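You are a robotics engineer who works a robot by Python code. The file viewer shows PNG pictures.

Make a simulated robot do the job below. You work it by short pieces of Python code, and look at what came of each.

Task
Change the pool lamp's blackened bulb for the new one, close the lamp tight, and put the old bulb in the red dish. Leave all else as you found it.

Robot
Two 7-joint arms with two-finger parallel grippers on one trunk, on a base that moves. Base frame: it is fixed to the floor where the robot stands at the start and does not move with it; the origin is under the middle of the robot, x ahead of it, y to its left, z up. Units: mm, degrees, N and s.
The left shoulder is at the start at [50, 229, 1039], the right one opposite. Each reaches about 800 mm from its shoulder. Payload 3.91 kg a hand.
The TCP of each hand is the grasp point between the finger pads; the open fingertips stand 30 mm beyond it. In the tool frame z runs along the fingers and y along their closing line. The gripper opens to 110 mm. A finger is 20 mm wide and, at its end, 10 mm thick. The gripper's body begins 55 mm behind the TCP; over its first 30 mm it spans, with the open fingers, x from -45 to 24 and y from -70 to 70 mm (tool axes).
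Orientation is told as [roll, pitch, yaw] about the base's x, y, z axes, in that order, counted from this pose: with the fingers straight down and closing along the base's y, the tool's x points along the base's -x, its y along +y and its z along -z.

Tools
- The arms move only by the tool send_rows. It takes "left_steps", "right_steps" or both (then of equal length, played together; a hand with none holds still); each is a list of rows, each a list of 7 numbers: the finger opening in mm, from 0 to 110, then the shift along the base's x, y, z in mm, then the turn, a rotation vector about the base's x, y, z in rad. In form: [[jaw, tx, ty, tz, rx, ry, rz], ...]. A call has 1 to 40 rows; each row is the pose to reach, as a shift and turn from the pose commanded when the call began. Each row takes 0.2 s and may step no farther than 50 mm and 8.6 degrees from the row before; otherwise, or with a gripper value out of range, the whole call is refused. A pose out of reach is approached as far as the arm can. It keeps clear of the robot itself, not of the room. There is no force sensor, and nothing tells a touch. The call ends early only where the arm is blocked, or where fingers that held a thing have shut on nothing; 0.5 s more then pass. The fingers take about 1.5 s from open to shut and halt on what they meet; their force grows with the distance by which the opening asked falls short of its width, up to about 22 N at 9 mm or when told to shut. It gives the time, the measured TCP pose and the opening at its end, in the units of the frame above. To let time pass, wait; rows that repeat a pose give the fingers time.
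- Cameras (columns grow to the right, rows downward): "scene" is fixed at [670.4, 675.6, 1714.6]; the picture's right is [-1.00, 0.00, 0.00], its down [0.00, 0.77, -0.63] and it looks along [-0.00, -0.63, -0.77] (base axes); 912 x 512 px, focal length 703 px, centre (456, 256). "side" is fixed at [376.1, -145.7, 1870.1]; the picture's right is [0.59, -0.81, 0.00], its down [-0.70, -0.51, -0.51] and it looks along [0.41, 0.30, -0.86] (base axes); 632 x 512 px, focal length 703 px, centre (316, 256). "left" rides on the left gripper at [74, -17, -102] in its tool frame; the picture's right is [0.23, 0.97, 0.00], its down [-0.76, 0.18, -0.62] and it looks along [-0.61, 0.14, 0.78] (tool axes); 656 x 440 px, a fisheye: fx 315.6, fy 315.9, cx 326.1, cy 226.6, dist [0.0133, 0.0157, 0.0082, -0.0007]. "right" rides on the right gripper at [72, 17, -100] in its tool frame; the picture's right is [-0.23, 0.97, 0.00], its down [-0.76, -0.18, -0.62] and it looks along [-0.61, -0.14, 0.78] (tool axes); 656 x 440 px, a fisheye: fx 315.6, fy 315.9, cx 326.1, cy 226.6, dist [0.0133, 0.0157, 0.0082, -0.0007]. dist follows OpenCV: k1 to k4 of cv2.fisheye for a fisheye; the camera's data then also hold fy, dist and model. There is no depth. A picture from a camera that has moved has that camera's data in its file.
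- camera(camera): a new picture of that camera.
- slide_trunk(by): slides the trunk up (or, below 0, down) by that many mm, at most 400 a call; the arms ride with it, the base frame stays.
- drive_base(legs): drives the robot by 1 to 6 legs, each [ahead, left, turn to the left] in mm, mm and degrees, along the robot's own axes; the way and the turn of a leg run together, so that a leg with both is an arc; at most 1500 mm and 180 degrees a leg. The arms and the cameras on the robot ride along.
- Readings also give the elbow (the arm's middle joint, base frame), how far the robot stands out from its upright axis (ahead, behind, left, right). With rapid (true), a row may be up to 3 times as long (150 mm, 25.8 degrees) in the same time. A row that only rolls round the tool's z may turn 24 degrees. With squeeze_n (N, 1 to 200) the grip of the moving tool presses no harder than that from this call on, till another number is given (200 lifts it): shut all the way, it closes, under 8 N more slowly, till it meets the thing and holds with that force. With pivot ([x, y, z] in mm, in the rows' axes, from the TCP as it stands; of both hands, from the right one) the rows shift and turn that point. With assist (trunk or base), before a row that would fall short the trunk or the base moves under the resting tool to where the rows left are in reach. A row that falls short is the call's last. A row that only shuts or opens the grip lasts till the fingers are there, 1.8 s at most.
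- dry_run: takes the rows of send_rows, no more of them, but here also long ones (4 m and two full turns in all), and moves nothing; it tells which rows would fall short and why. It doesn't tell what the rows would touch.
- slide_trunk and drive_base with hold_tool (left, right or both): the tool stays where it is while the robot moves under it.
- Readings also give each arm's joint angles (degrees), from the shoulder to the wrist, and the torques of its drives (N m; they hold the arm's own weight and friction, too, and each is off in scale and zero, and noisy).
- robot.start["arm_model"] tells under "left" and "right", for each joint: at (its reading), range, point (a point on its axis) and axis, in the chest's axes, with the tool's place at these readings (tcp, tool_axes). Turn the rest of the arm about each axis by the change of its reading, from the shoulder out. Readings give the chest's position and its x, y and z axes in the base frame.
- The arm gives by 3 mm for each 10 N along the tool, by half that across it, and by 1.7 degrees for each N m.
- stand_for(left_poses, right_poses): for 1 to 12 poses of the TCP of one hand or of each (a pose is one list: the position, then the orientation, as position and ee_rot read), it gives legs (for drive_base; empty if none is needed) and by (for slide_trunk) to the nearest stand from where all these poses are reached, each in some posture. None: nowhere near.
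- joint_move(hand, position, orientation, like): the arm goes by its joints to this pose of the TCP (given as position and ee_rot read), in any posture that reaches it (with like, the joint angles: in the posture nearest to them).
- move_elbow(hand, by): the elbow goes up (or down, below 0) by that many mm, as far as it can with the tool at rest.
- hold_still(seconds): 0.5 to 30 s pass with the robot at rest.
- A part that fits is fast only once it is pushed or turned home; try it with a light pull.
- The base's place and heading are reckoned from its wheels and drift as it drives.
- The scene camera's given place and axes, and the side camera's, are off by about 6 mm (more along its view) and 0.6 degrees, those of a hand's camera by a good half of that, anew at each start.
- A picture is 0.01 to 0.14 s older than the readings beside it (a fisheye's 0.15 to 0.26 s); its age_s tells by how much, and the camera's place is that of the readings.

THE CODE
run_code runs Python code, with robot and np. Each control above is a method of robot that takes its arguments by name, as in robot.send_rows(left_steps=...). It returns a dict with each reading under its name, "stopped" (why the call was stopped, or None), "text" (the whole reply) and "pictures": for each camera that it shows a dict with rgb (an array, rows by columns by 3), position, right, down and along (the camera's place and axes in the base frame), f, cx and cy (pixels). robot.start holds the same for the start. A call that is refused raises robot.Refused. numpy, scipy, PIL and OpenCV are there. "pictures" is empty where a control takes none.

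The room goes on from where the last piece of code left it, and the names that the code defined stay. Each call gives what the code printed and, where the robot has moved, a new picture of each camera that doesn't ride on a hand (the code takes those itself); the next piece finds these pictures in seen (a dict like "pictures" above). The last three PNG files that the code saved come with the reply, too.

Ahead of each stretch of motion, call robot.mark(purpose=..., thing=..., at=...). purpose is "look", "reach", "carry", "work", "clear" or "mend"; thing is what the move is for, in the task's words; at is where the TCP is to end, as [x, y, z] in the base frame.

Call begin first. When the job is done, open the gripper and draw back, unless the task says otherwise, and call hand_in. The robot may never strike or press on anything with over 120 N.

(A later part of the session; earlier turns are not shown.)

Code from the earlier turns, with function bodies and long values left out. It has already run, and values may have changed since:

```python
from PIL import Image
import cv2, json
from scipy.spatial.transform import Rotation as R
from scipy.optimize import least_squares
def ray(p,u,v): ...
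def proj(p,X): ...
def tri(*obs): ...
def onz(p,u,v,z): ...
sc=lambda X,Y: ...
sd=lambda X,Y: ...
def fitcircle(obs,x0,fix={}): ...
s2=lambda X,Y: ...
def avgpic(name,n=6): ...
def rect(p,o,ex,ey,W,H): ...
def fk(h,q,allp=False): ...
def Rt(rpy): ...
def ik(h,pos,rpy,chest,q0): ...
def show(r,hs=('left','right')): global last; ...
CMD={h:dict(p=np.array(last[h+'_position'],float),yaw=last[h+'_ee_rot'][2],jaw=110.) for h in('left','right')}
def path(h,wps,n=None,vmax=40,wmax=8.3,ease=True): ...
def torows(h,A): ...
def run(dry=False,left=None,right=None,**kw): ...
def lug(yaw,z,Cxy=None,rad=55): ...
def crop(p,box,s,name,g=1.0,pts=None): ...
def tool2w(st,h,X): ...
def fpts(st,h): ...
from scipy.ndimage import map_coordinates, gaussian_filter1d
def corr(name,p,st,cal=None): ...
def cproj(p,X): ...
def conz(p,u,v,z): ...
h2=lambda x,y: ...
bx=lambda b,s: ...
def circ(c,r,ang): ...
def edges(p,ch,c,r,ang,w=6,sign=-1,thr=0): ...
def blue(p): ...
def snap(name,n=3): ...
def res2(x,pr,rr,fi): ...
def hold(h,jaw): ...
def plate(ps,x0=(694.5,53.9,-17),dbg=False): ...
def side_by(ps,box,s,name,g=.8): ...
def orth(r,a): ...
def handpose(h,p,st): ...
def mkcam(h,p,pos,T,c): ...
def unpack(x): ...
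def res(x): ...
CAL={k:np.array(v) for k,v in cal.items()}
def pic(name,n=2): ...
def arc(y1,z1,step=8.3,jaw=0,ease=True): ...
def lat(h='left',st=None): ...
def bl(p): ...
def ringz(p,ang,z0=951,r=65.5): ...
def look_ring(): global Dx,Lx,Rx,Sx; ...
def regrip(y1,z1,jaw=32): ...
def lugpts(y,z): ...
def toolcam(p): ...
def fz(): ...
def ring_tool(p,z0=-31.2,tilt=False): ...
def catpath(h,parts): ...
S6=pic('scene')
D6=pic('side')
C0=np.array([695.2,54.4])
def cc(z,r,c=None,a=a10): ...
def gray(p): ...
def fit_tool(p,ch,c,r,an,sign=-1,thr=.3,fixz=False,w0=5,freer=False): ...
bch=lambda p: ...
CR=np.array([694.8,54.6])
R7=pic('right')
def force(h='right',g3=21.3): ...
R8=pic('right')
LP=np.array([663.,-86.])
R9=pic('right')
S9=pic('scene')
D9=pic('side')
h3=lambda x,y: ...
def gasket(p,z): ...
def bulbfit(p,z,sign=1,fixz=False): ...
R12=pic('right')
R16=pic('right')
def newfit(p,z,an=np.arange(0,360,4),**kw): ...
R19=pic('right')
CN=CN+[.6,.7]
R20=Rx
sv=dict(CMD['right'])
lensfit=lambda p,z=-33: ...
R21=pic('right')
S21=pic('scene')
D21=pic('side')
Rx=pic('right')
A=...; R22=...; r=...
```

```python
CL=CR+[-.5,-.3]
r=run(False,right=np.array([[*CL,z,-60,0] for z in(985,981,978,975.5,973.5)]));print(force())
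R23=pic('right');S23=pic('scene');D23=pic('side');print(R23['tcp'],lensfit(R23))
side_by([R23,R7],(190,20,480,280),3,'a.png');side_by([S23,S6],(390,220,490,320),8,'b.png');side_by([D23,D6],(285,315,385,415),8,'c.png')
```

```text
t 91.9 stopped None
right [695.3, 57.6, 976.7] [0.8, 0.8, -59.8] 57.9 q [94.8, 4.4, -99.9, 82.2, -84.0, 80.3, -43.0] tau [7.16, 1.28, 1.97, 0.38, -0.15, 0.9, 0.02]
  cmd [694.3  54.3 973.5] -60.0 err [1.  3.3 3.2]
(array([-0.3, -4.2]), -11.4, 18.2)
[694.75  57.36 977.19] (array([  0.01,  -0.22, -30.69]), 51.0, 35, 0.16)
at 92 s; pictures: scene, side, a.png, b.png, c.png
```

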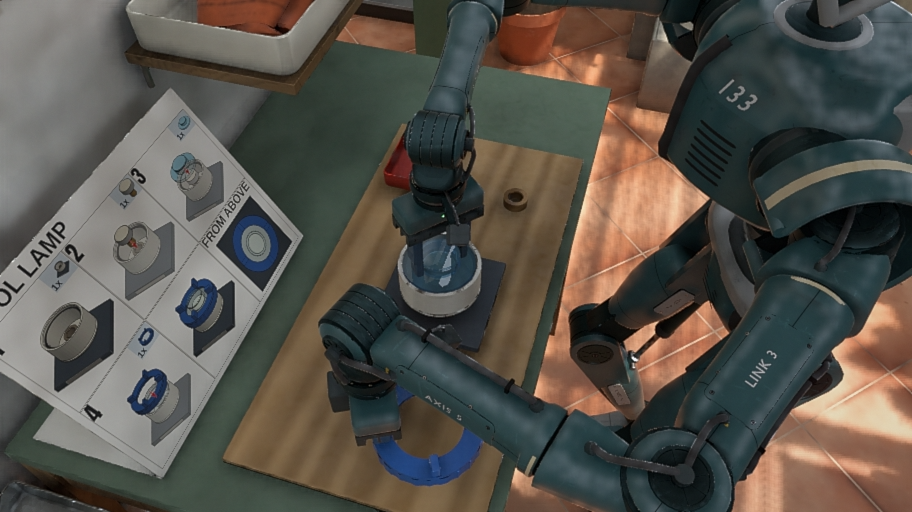

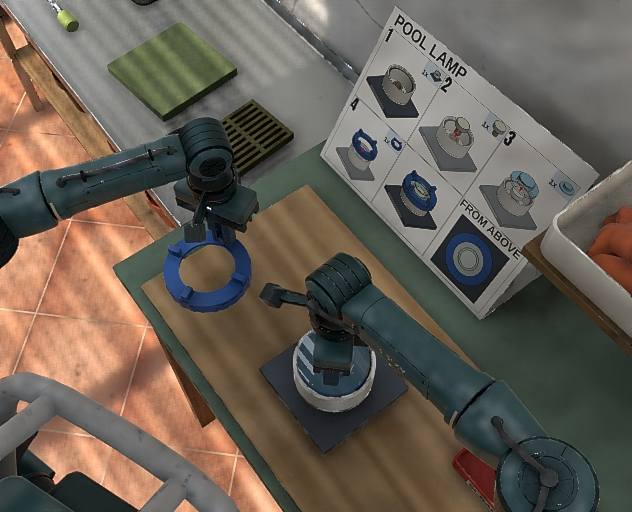

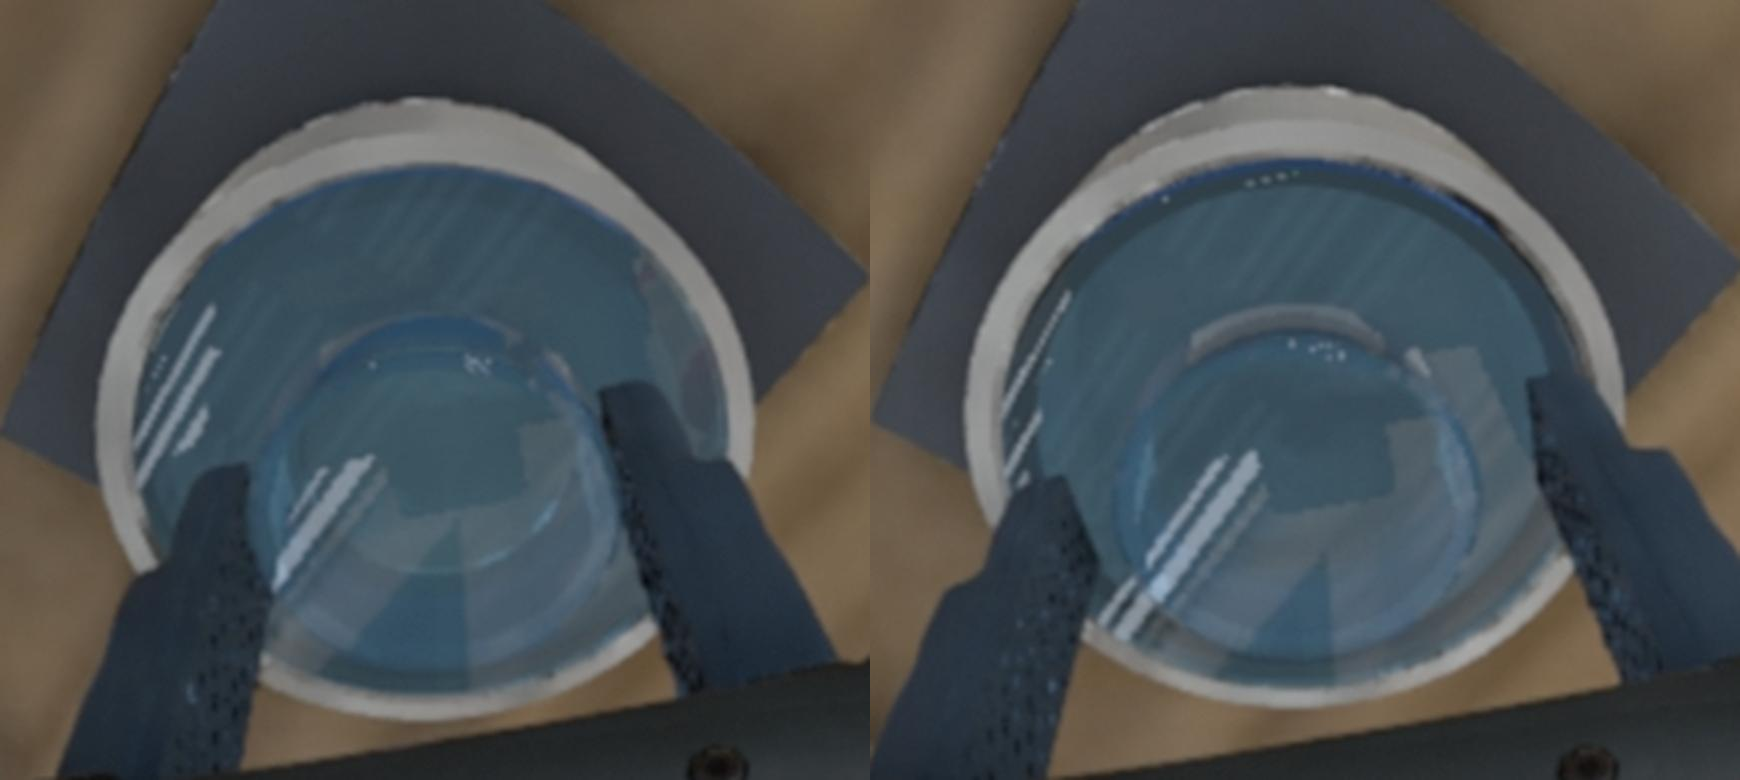

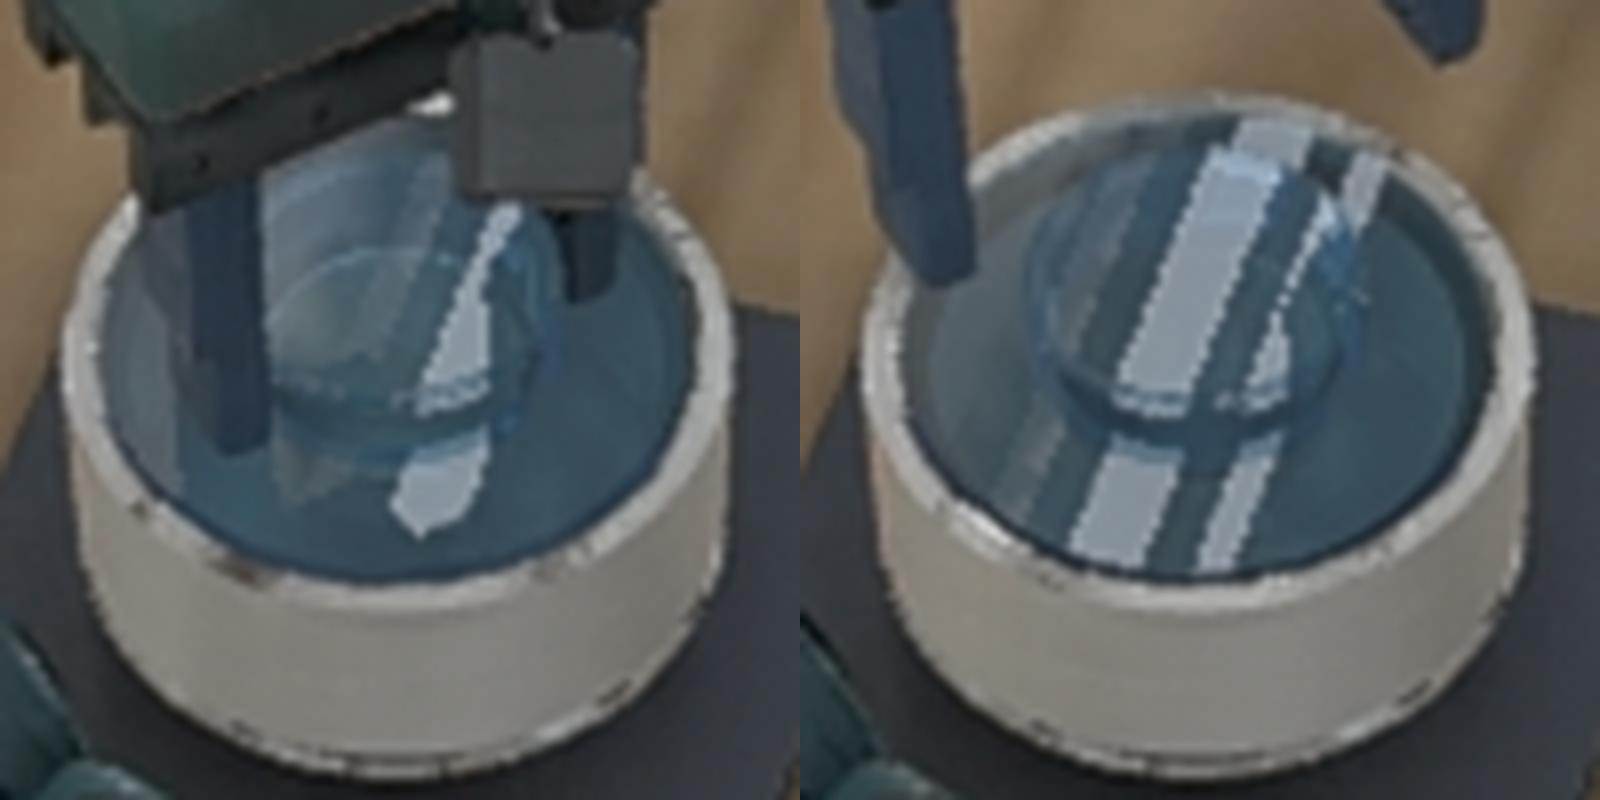

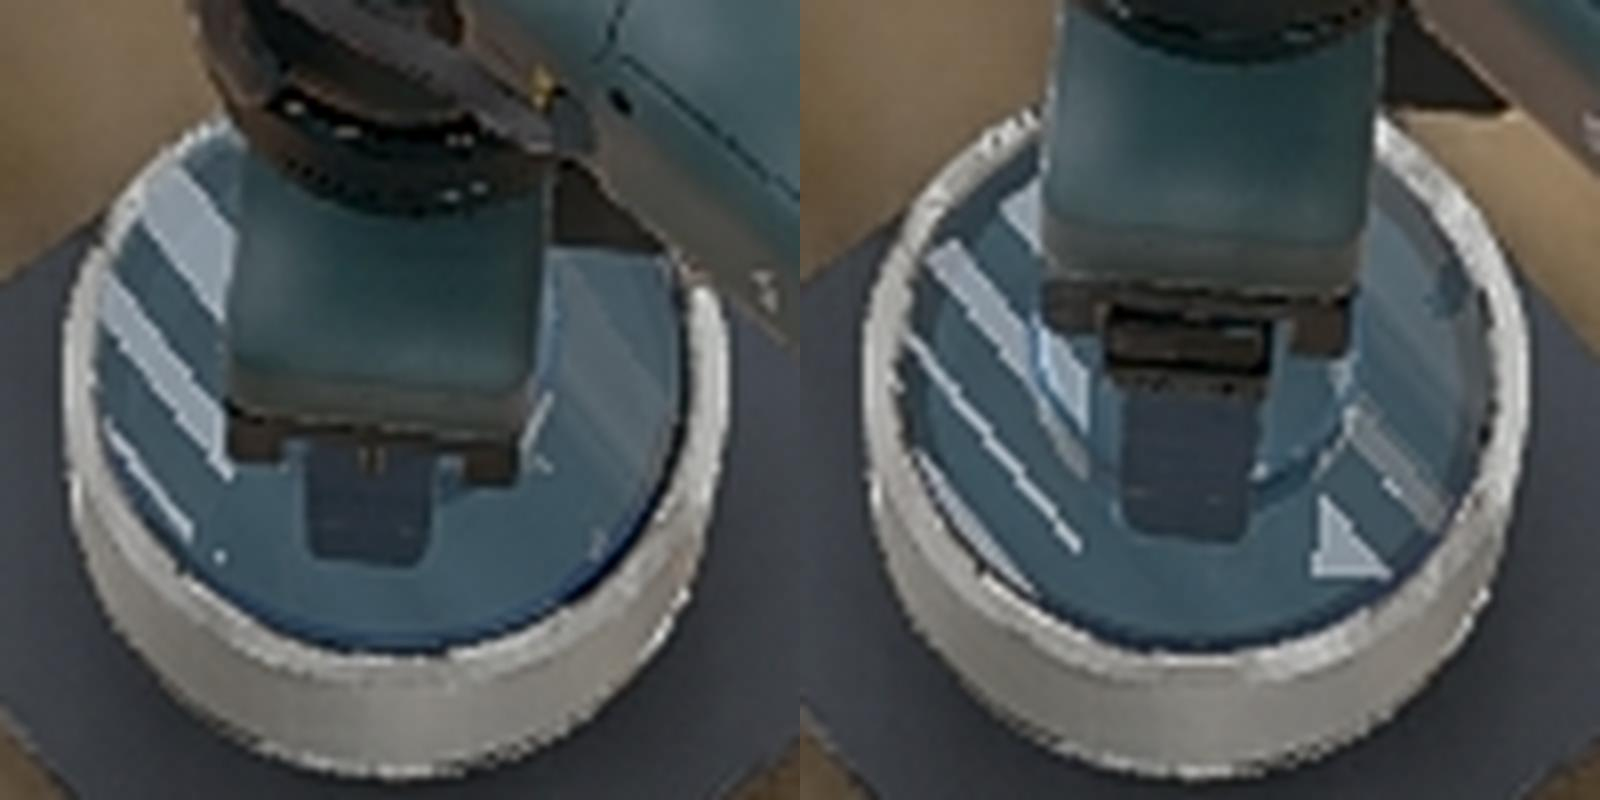

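```python
CL=np.array([694.2,52.9])
robot.mark(purpose='mend',thing="pool lamp's lens",at=[*CL,976])
r=run(False,right=np.array([[694.2,53.6,977.5,-60,0],[*CL,980,-60,0],[*CL,980.5,-60,0],[*CL,978.5,-60,0],[*CL,976.5,-60,0]]));print(force())
R23=pic('right');S23=pic('scene');D23=pic('side');print(R23['tcp'],lensfit(R23))
side_by([R23,R7],(190,20,480,280),3,'a.png');side_by([S23,S6],(390,220,490,320),8,'b.png');side_by([D23,D6],(285,315,385,415),8,'c.png')
```

```text
t 93.2 stopped None
right [693.7, 54.4, 980.0] [0.5, 0.4, -59.9] 57.9 q [95.0, 4.5, -99.8, 82.3, -83.8, 80.7, -43.0] tau [8.78, 0.66, 3.68, -0.01, -0.17, 0.66, 0.08]
  cmd [694.2  52.9 976.5] -60.0 err [-0.5  1.5  3.5]
(array([ 0.1, -3.2]), -6.8, 22.1)
[693.65  54.53 979.77] (array([  0.11,  -0.29, -29.99]), 51.0, 35, 0.19)
at 93 s; pictures: scene, side, a.png, b.png, c.png
```

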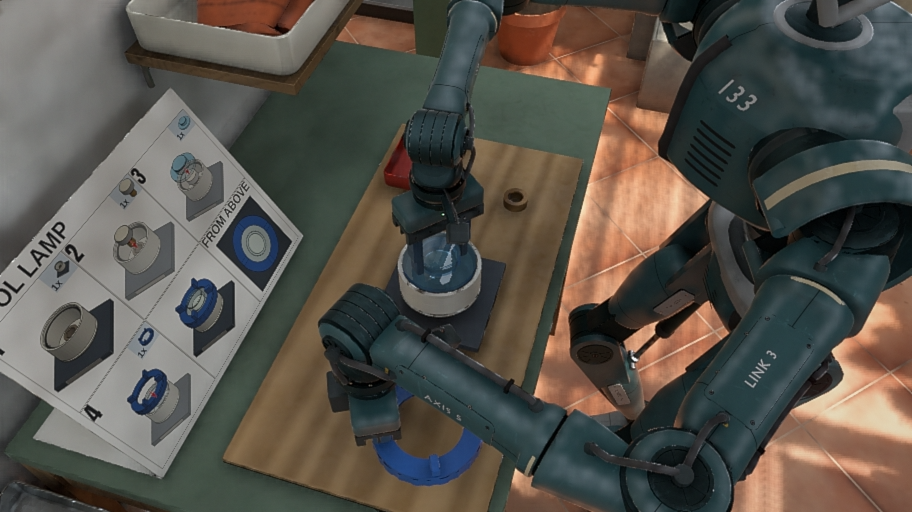

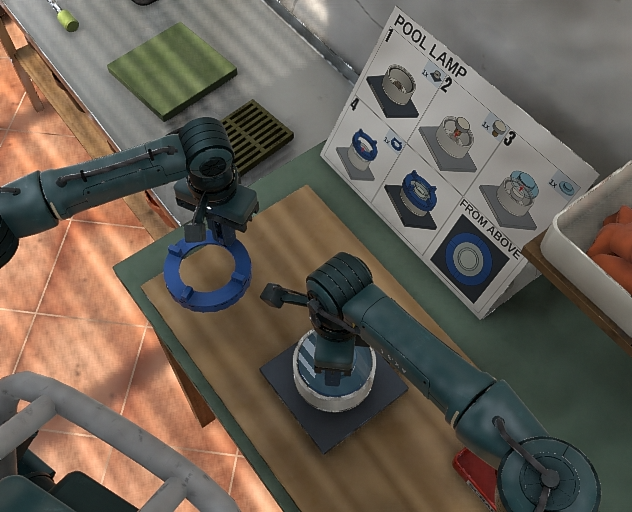

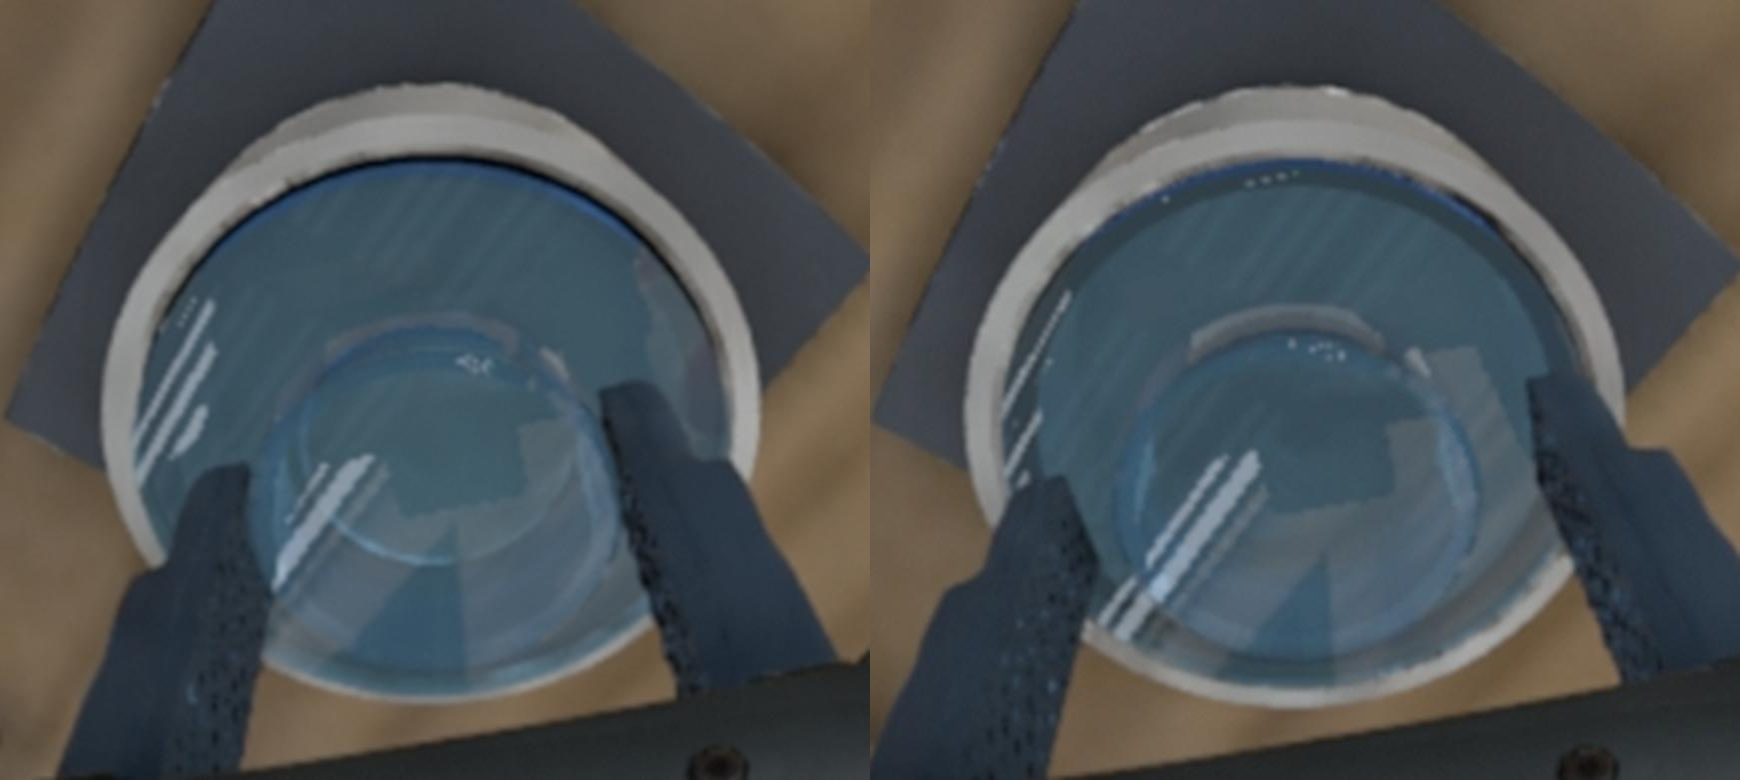

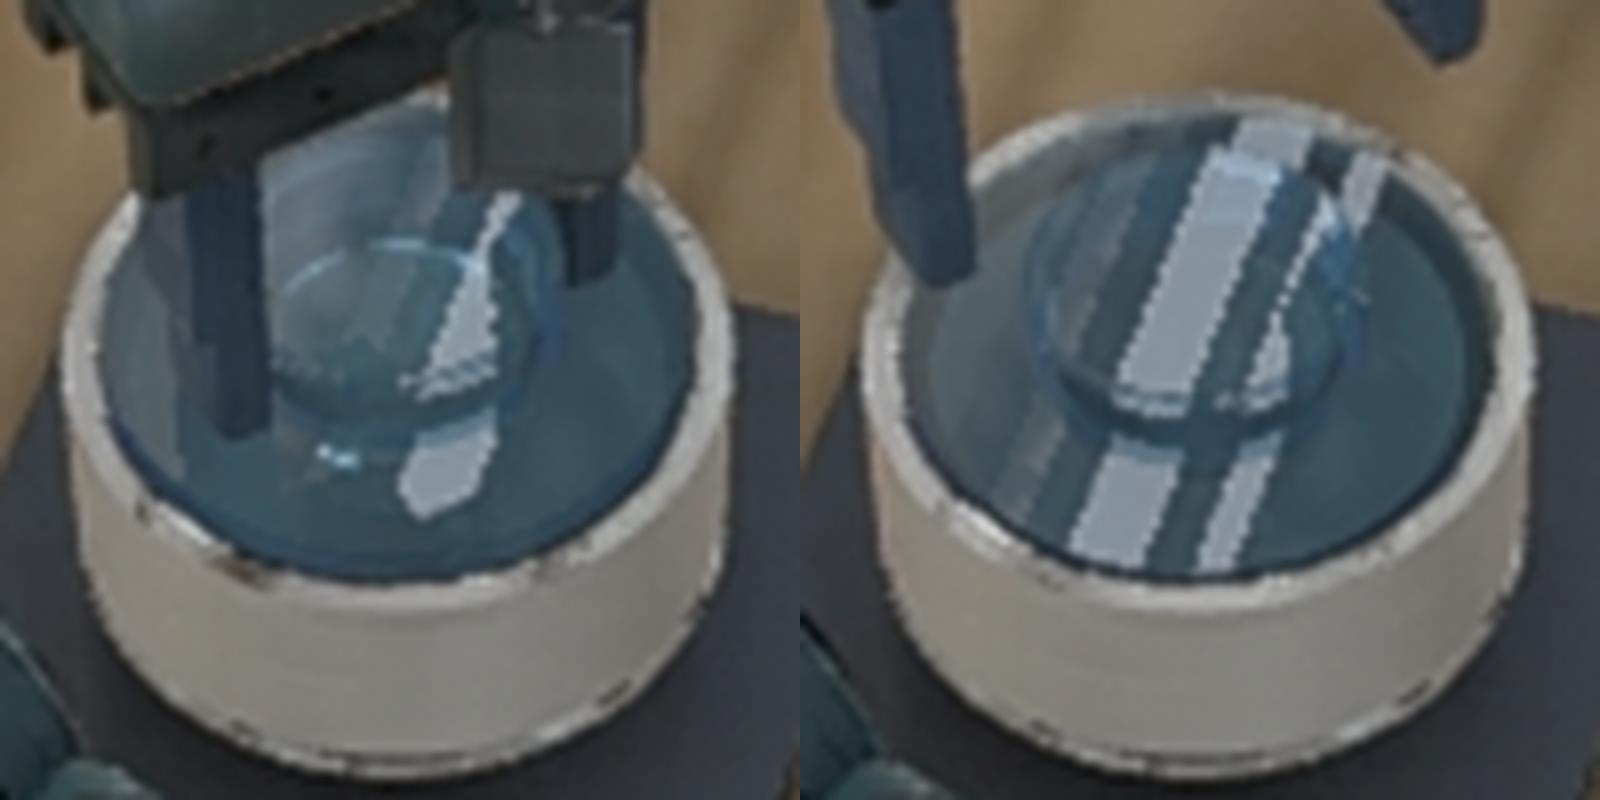

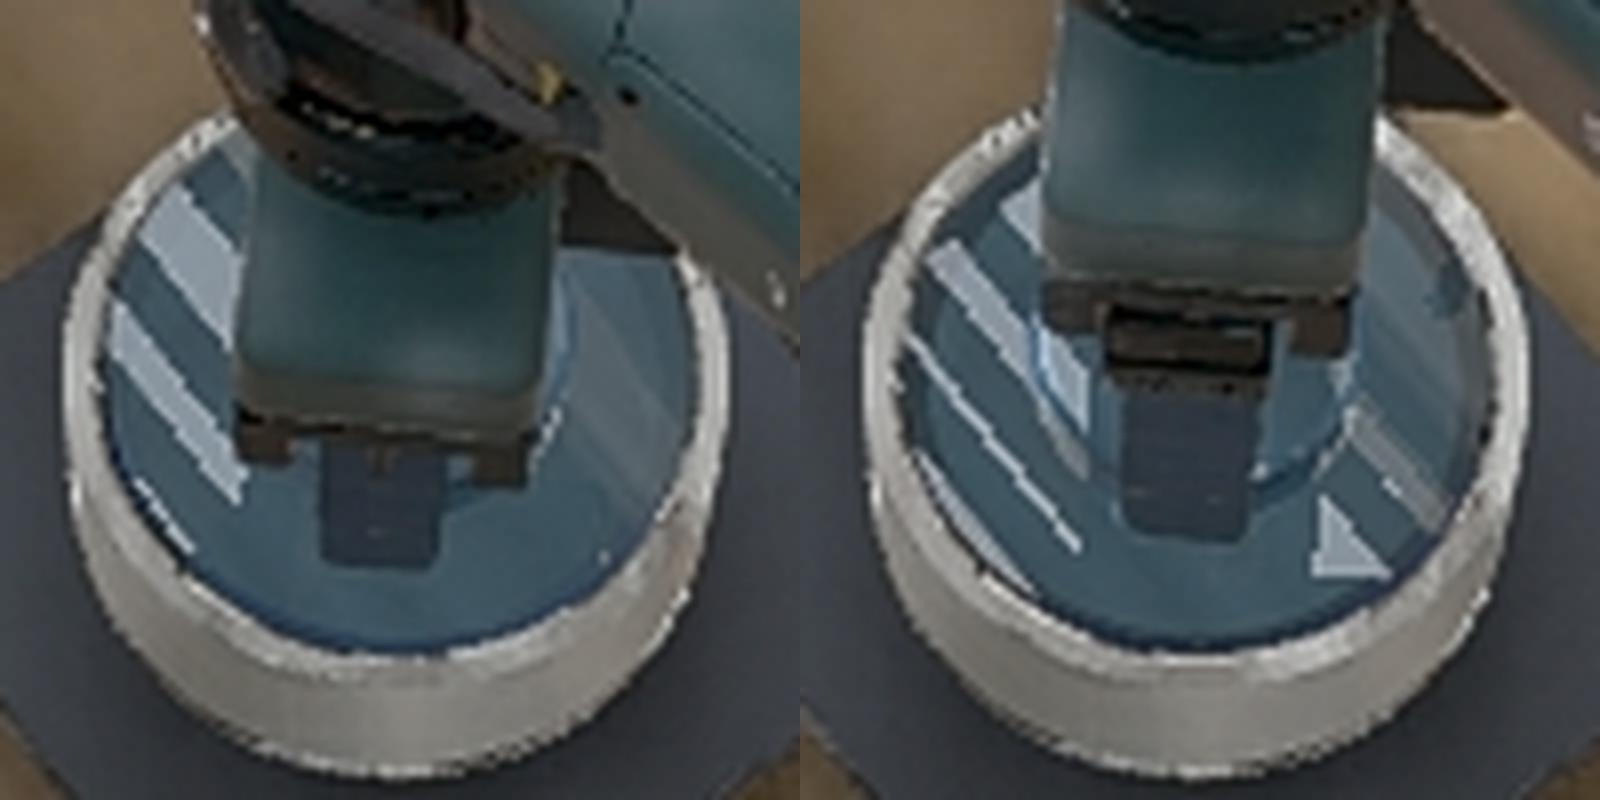

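```python
def unwrap(p,c,r0,r1,s=25):
    q=toolcam(p);aa=np.radians(np.arange(-180,180,.25));rr=np.arange(r0,r1,1/s)
    A_,R_=np.meshgrid(aa,rr);X=np.c_[c[0]+(R_*np.cos(A_)).ravel(),c[1]+(R_*np.sin(A_)).ravel(),np.full(A_.size,c[2])]
    uv=proj(q,X).reshape(*A_.shape,2).astype(np.float32);return cv2.remap(p['rgb'],uv[...,0],uv[...,1],cv2.INTER_CUBIC)
def campose(p,farok=True):
    # refine the hand's pose from the plate's edges and the housing's outline
    x=np.zeros(6);h=p['hand']
    def cam(x): return mkcam(h,p,p['tcp']+x[:3],R.from_rotvec(np.radians(x[3:])).as_matrix()@p['T'],CAL[h])
    a=p['rgb'].astype(float)
    for w in(4,2):
        q=cam(x);E=[]
        an=np.r_[np.arange(62,86,2),np.arange(284,300,2)];E.append((edges(q,a[...,1],[*C0,941.5],58.5,an+120,w=w,thr=.5),941.5,58.5))
        if farok: E.append((edges(q,a[...,2],[*C0,941.5],58.5,np.arange(156,212,2)+120,w=w,thr=.5),941.5,58.5))
        E.append((edges(q,a[...,1],[*C0,893],58.,np.arange(-38,14,2)+120,w=w,thr=.5),893,58.))
        Ls=[]
        for k in range(4):
            th=np.radians(-17.1+90*k);n=np.array([np.cos(th),np.sin(th)]);t=np.array([-n[1],n[0]])
            for sv in np.arange(-74,75,4):
                rr=np.arange(79.2-w-1,79.2+w+1,.1);uv=cproj(q,np.c_[C0+sv*t+rr[:,None]*n,np.full(len(rr),874.5)])
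                if uv.min()<2: continue
                col=np.stack([map_coordinates(a[...,c],[uv[:,1]-.5,uv[:,0]-.5],order=1) for c in range(3)],1)
                if not(col[-1,0]-col[-1,2]>20 and abs(col[0,2]-col[0,0]-8)<9 and col[0].max()<90): continue
                Ls.append((n,uv[gaussian_filter1d(col[:,0]-col[:,2],5,order=1).argmax()]))
        def f(x):
            q=cam(x);o=[]
            for e,z,r_ in E: o+=[np.linalg.norm(conz(q,*uv,z)[:2]-C0)-r_ for uv in e]
            o+=[((conz(q,*uv,874.5)[:2]-C0)@n-79.2)*.7 for n,uv in Ls]
            return np.r_[o,x[3:]*2]
        s=least_squares(f,x,loss='soft_l1',f_scale=.3,diff_step=None,x_scale=1);x=s.x
    q=cam(x);return q,q['tcp'].round(2),R.from_matrix(q['T']@Rt([0,0,-60]).T).as_rotvec(degrees=True).round(2),round(float(np.median(abs(s.fun))),2)
for n,p,fo in(('R7',R7,1),('R12',R12,0),('R19',R19,1),('R22',R22,0),('R23',R23,1)):
    o=campose(p,fo);print(n,o[1:],'lens-bottom point',(o[0]['tcp']+o[0]['T']@[0,0,38.8]).round(2))
print('R7 lens',lensfit(R7))
ims=[]
for p,fo in((R19,1),(R7,1),(R23,1)):
    q=campose(p,fo)[0];aa=np.radians(np.arange(-60,300,.25));rr=np.arange(44,62,1/15);A_,R_=np.meshgrid(aa,rr)
    uv=proj(q,np.c_[C0[0]+(R_*np.cos(A_)).ravel(),C0[1]+(R_*np.sin(A_)).ravel(),np.full(A_.size,941.5)]).reshape(*A_.shape,2).astype(np.float32);ims.append(cv2.remap(p['rgb'],uv[...,0],uv[...,1],cv2.INTER_CUBIC))
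Image.fromarray((255*(np.vstack(ims)/255)**.7).astype(np.uint8)).save('a.png')
crop(R23,(210,50,460,270),6,'b.png',.7)
```

```text
R7 (array([695.75,  55.19, 976.72]), array([-0.58, -0.41, -0.03]), 0.16) lens-bottom point [696.03  54.8  937.92]
R12 (array([695.93,  54.42, 951.54]), array([-0.5 , -0.39, -0.06]), 0.15) lens-bottom point [696.19  54.08 912.74]
R19 (array([693.86,  53.41, 973.63]), array([-0.44, -0.27, -0.09]), 0.15) lens-bottom point [694.04  53.1  934.83]
R22 (array([694.76,  55.28, 984.99]), array([-0.48, -0.38, -0.1 ]), 0.16) lens-bottom point [695.02  54.95 946.19]
R23 (array([694.71,  54.03, 977.39]), array([-0.21, -0.47, -0.06]), 0.1) lens-bottom point [695.03  53.88 938.59]
R7 lens (array([  0.6 ,   0.78, -32.91]), 51.0, 35, 0.1)
at 93 s; pictures: a.png, b.png
```

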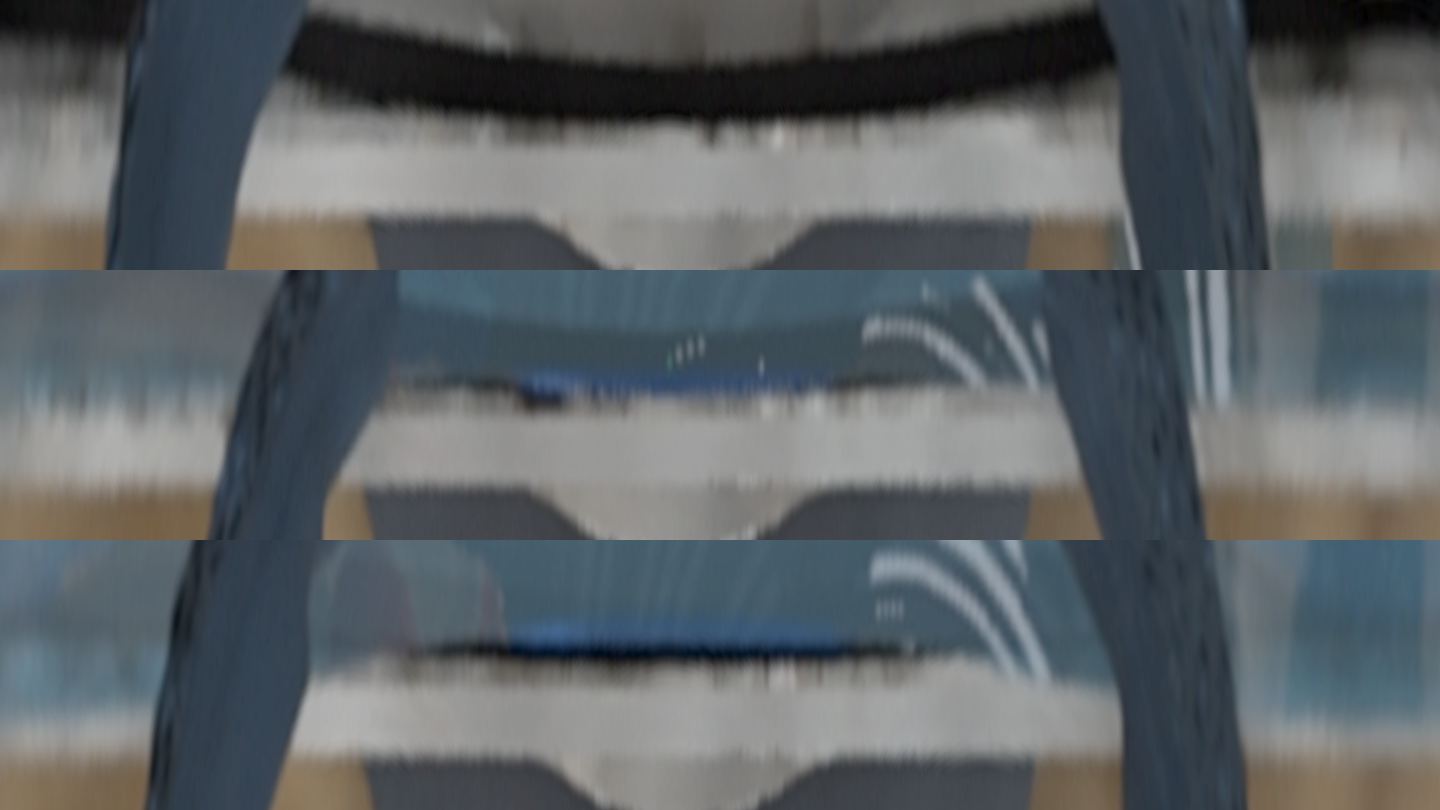

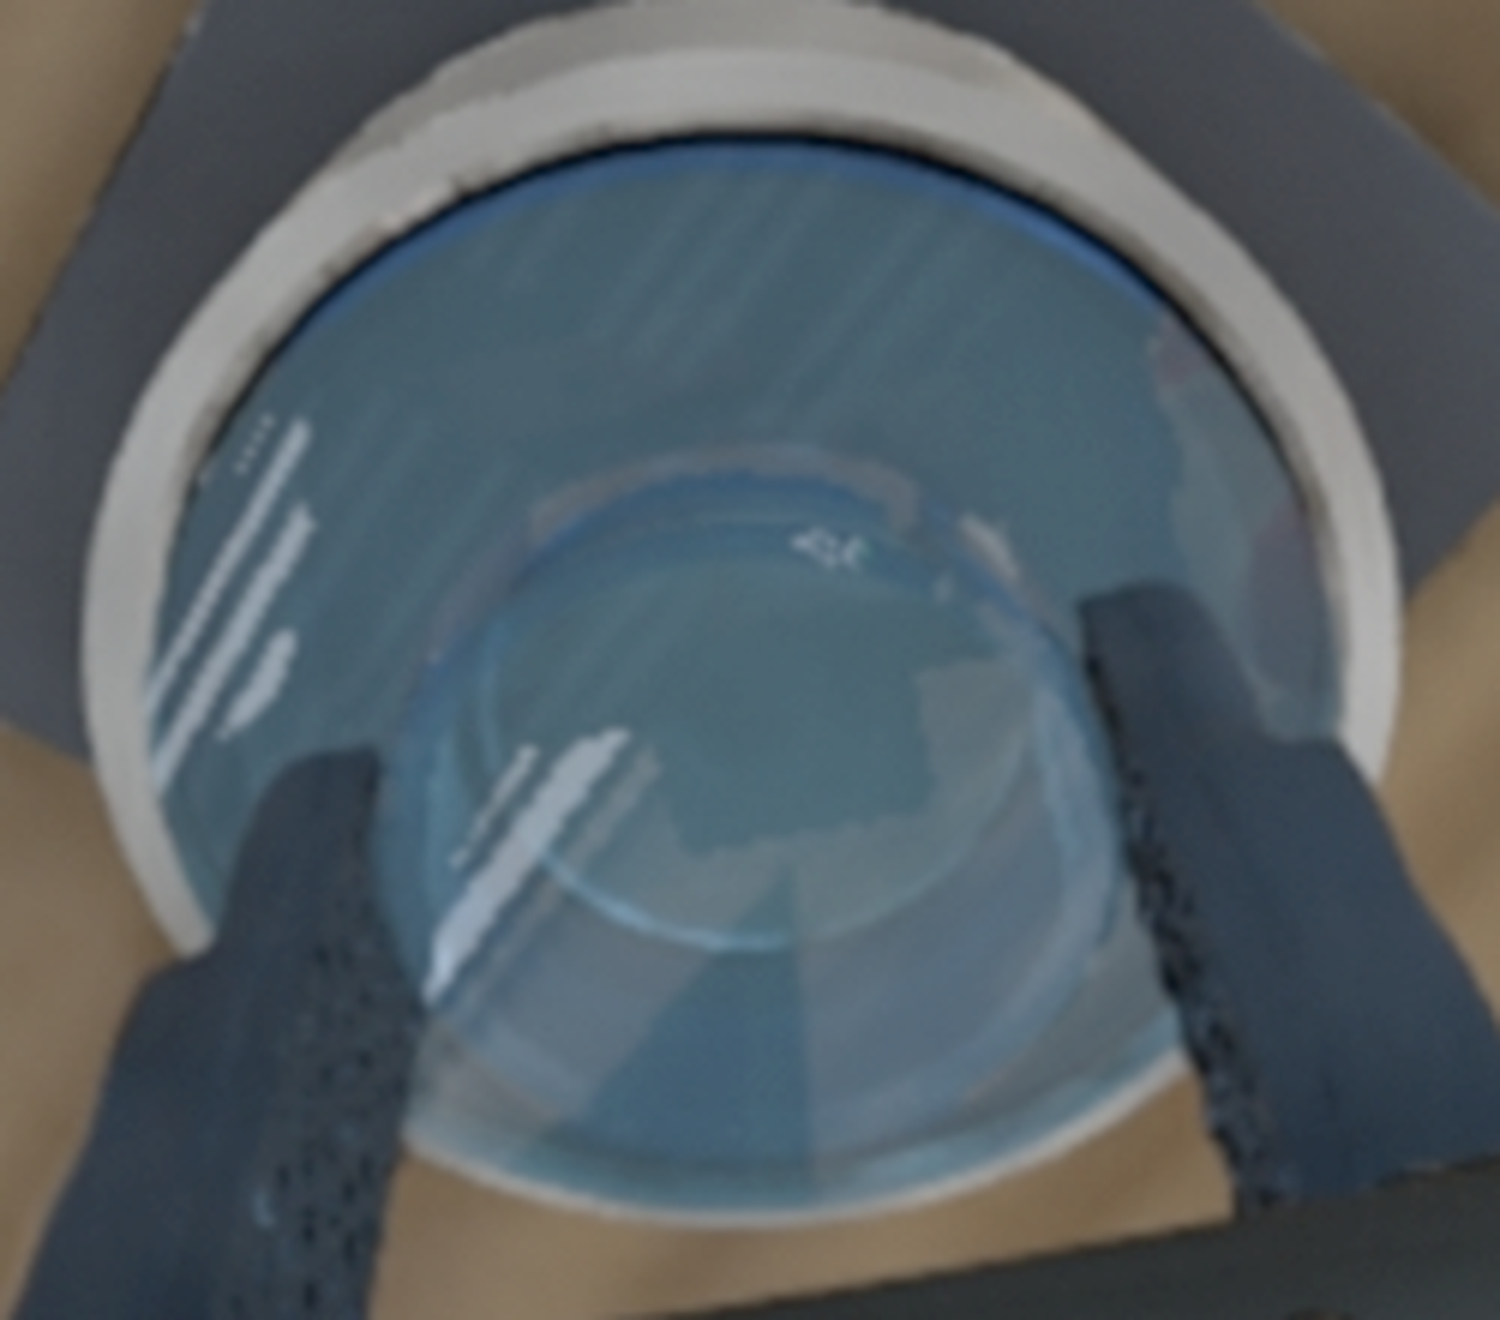

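```python
R23=pic('right',8)
def topview(q,z,c=C0,half=36,s=12):
    g=np.arange(-half,half,1/s);U,W=np.meshgrid(g,g);ex=np.array([.866,.5]);ey=np.array([.5,-.866])
    X=np.c_[c+U.reshape(-1,1)*ex+W.reshape(-1,1)*ey,np.full(U.size,z)]
    uv=(cproj(q,X)-.5).reshape(*U.shape,2).astype(np.float32);im=cv2.remap(q['rgb'],uv[...,0],uv[...,1],cv2.INTER_CUBIC).astype(float)
    lo,hi=np.percentile(im,[3,97],axis=(0,1));im=np.ascontiguousarray(np.clip((im-lo)/(hi-lo)*255,0,255).astype(np.uint8))
    for a in np.radians(np.arange(0,360,10)): cv2.circle(im,(int((half+24*np.cos(a))*s),int((half+24*np.sin(a))*s)),2,(255,0,0),-1)
    return im
Q={n:campose(p,fo)[0] for n,p,fo in(('R7',R7,1),('R12',R12,0),('R20',R20,0),('R22',R22,0),('R23',R23,1))}
Image.fromarray(np.hstack([topview(Q['R22'],938.3),topview(Q['R23'],938.3)])).save('a.png')
Image.fromarray(np.hstack([topview(Q['R7'],938.3),topview(Q['R20'],938.3)])).save('b.png')
crop(R16,(395,20,555,185),8,'c.png',1)
```

```text
at 93 s; pictures: a.png, b.png, c.png
```

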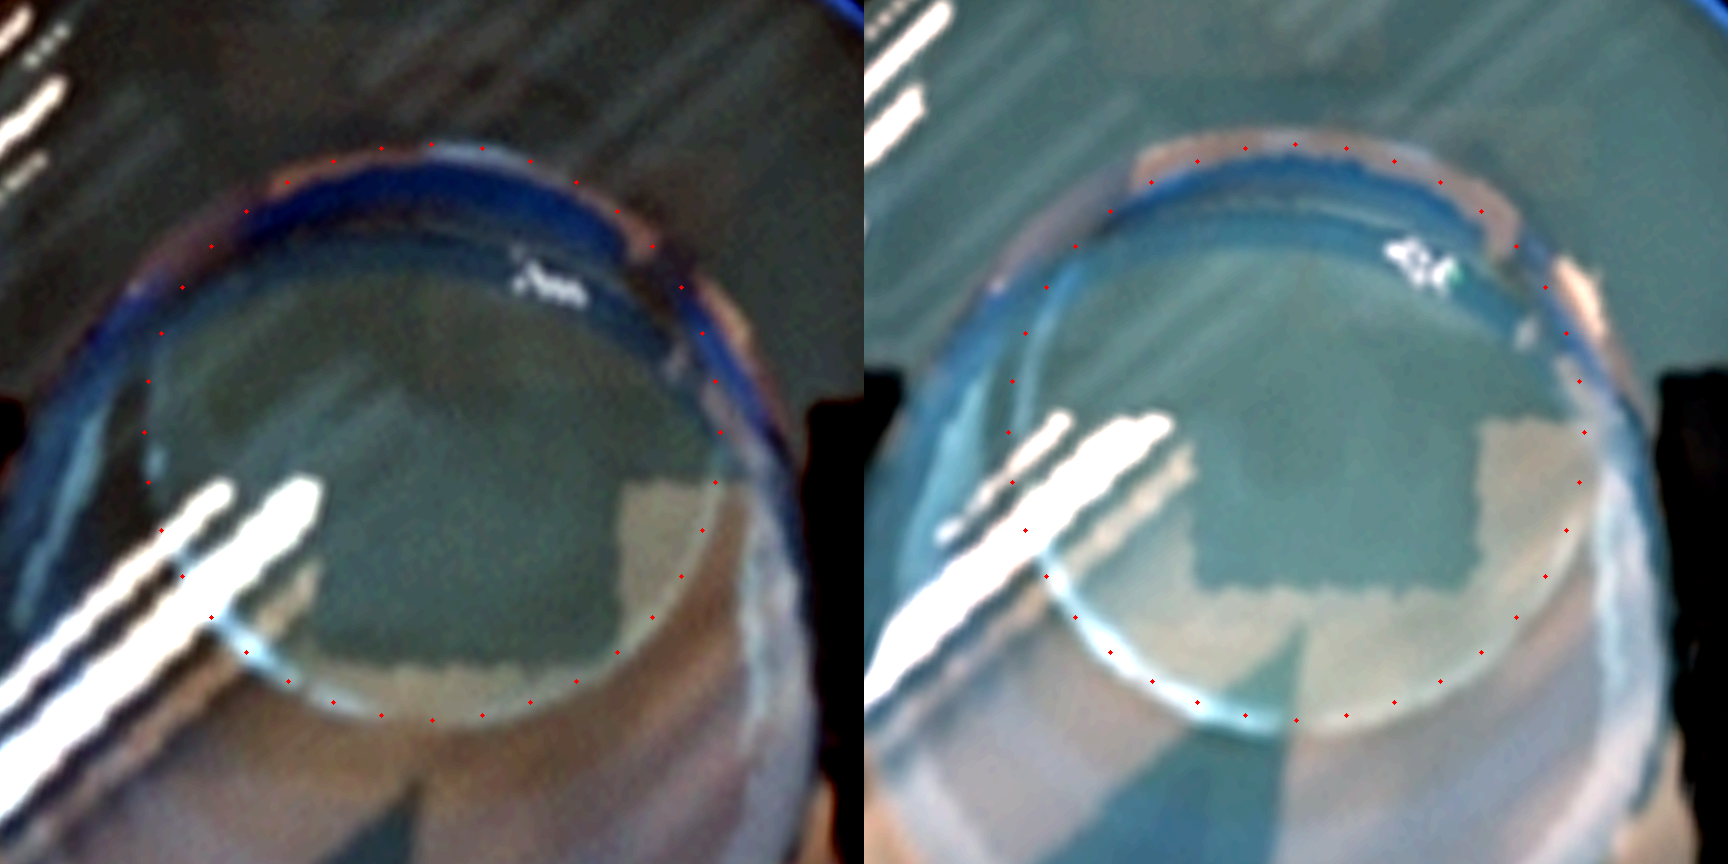

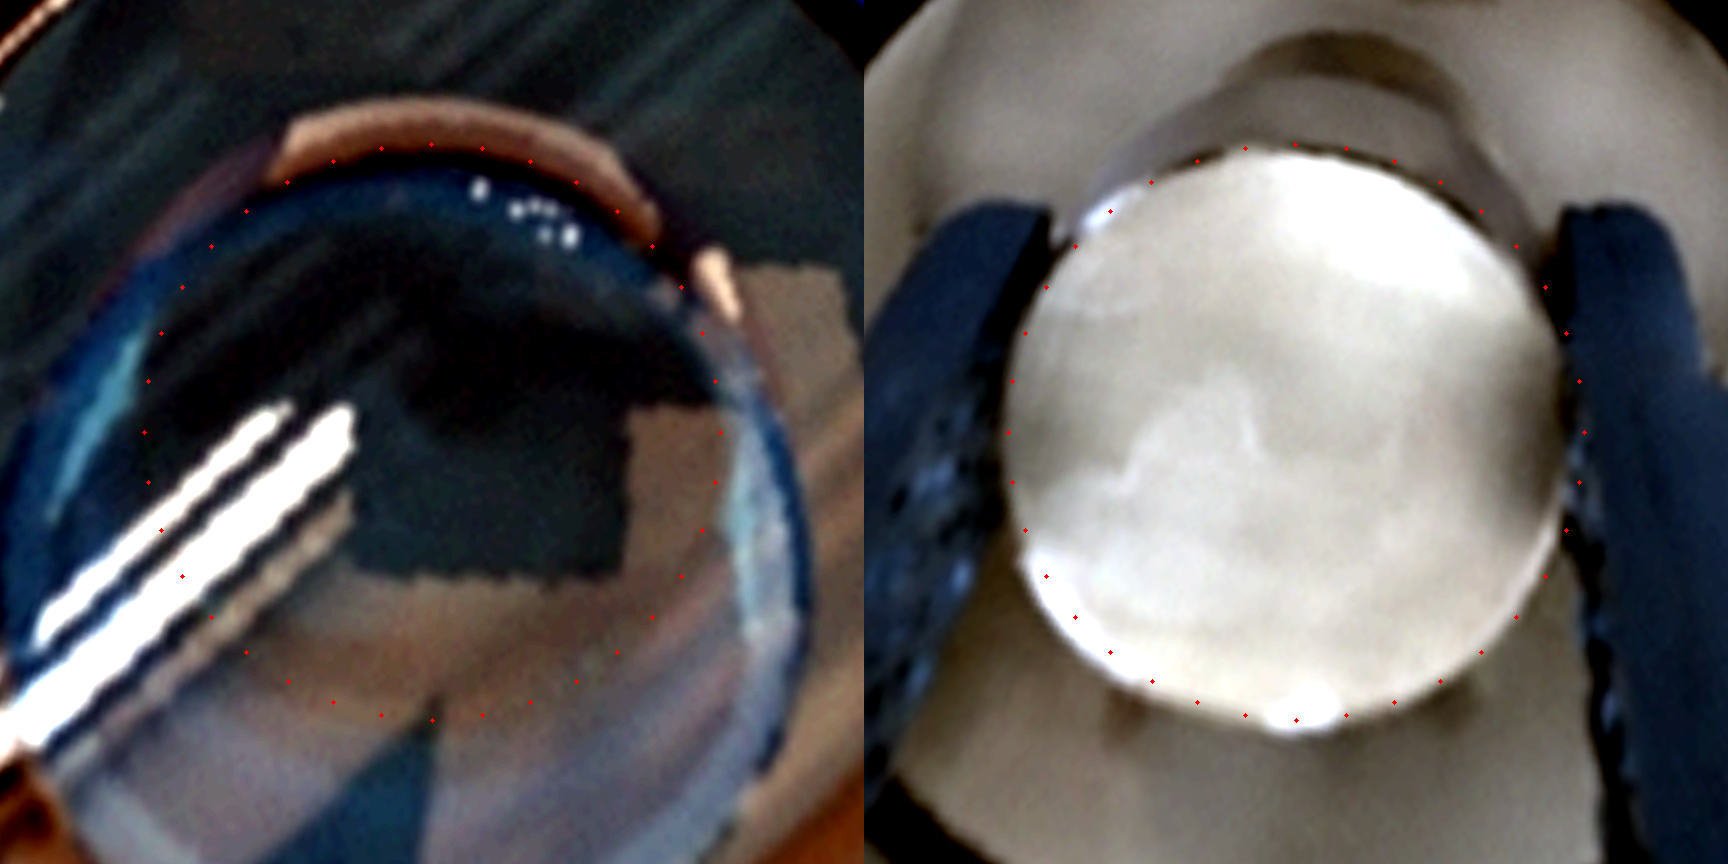

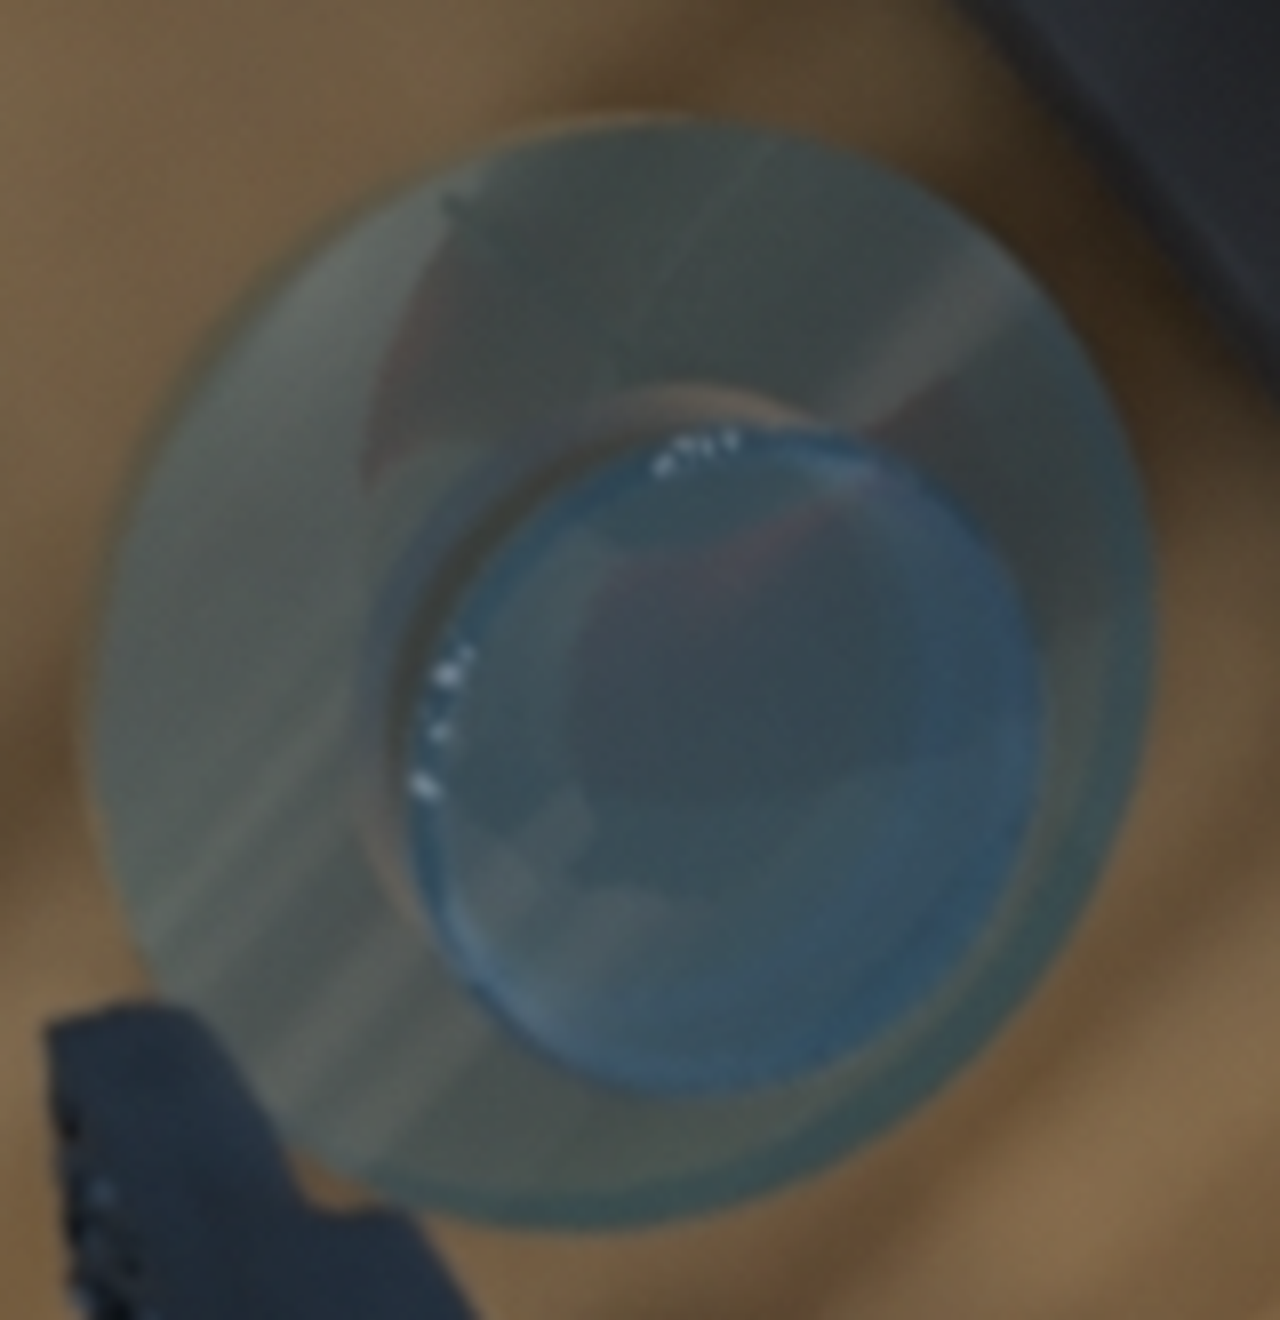

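```python
HL=[]
def lens_state():
    global Rx
    Rx=pic('right',3);HL.append(Rx);o=campose(Rx,False);q=o[0];lf=lensfit(Rx)[0]
    print('force',force(),'vision tcp',o[1],o[2],'lens',(q['tcp']+q['T']@[lf[0],-lf[1],38.8]-[695.05,54.9,935.2]).round(2))
lens_state()
r=run(False,right=np.array([[694.1,53.2,979,-60,0],[694,53.6,979.6,-60,0],[693.9,54.0,979.2,-60,0],[693.9,54.0,978,-60,0]]));lens_state()
side_by([Rx,R7],(190,20,480,280),3,'a.png')
```

```text
force (array([ 0.1, -3.2]), -6.8, 22.1) vision tcp [694.5   54.16 976.92] [-0.29 -0.55 -0.05] lens [ 0.06 -0.62  2.92]
t 94.2 stopped None
right [693.3, 54.3, 980.3] [0.5, 0.0, -60.0] 57.9 q [95.1, 4.3, -99.9, 82.4, -83.9, 80.9, -42.6] tau [9.68, -0.55, 4.75, 0.45, 0.22, 0.35, 0.09]
  cmd [693.9  54.  978. ] -60.0 err [-0.6  0.3  2.3]
force (array([-1.4, -1.4]), -4.9, 25.2) vision tcp [694.08  54.1  977.06] [-0.3  -0.69 -0.11] lens [-0.31 -0.57  3.06]
at 94 s; pictures: scene, side, a.png
```

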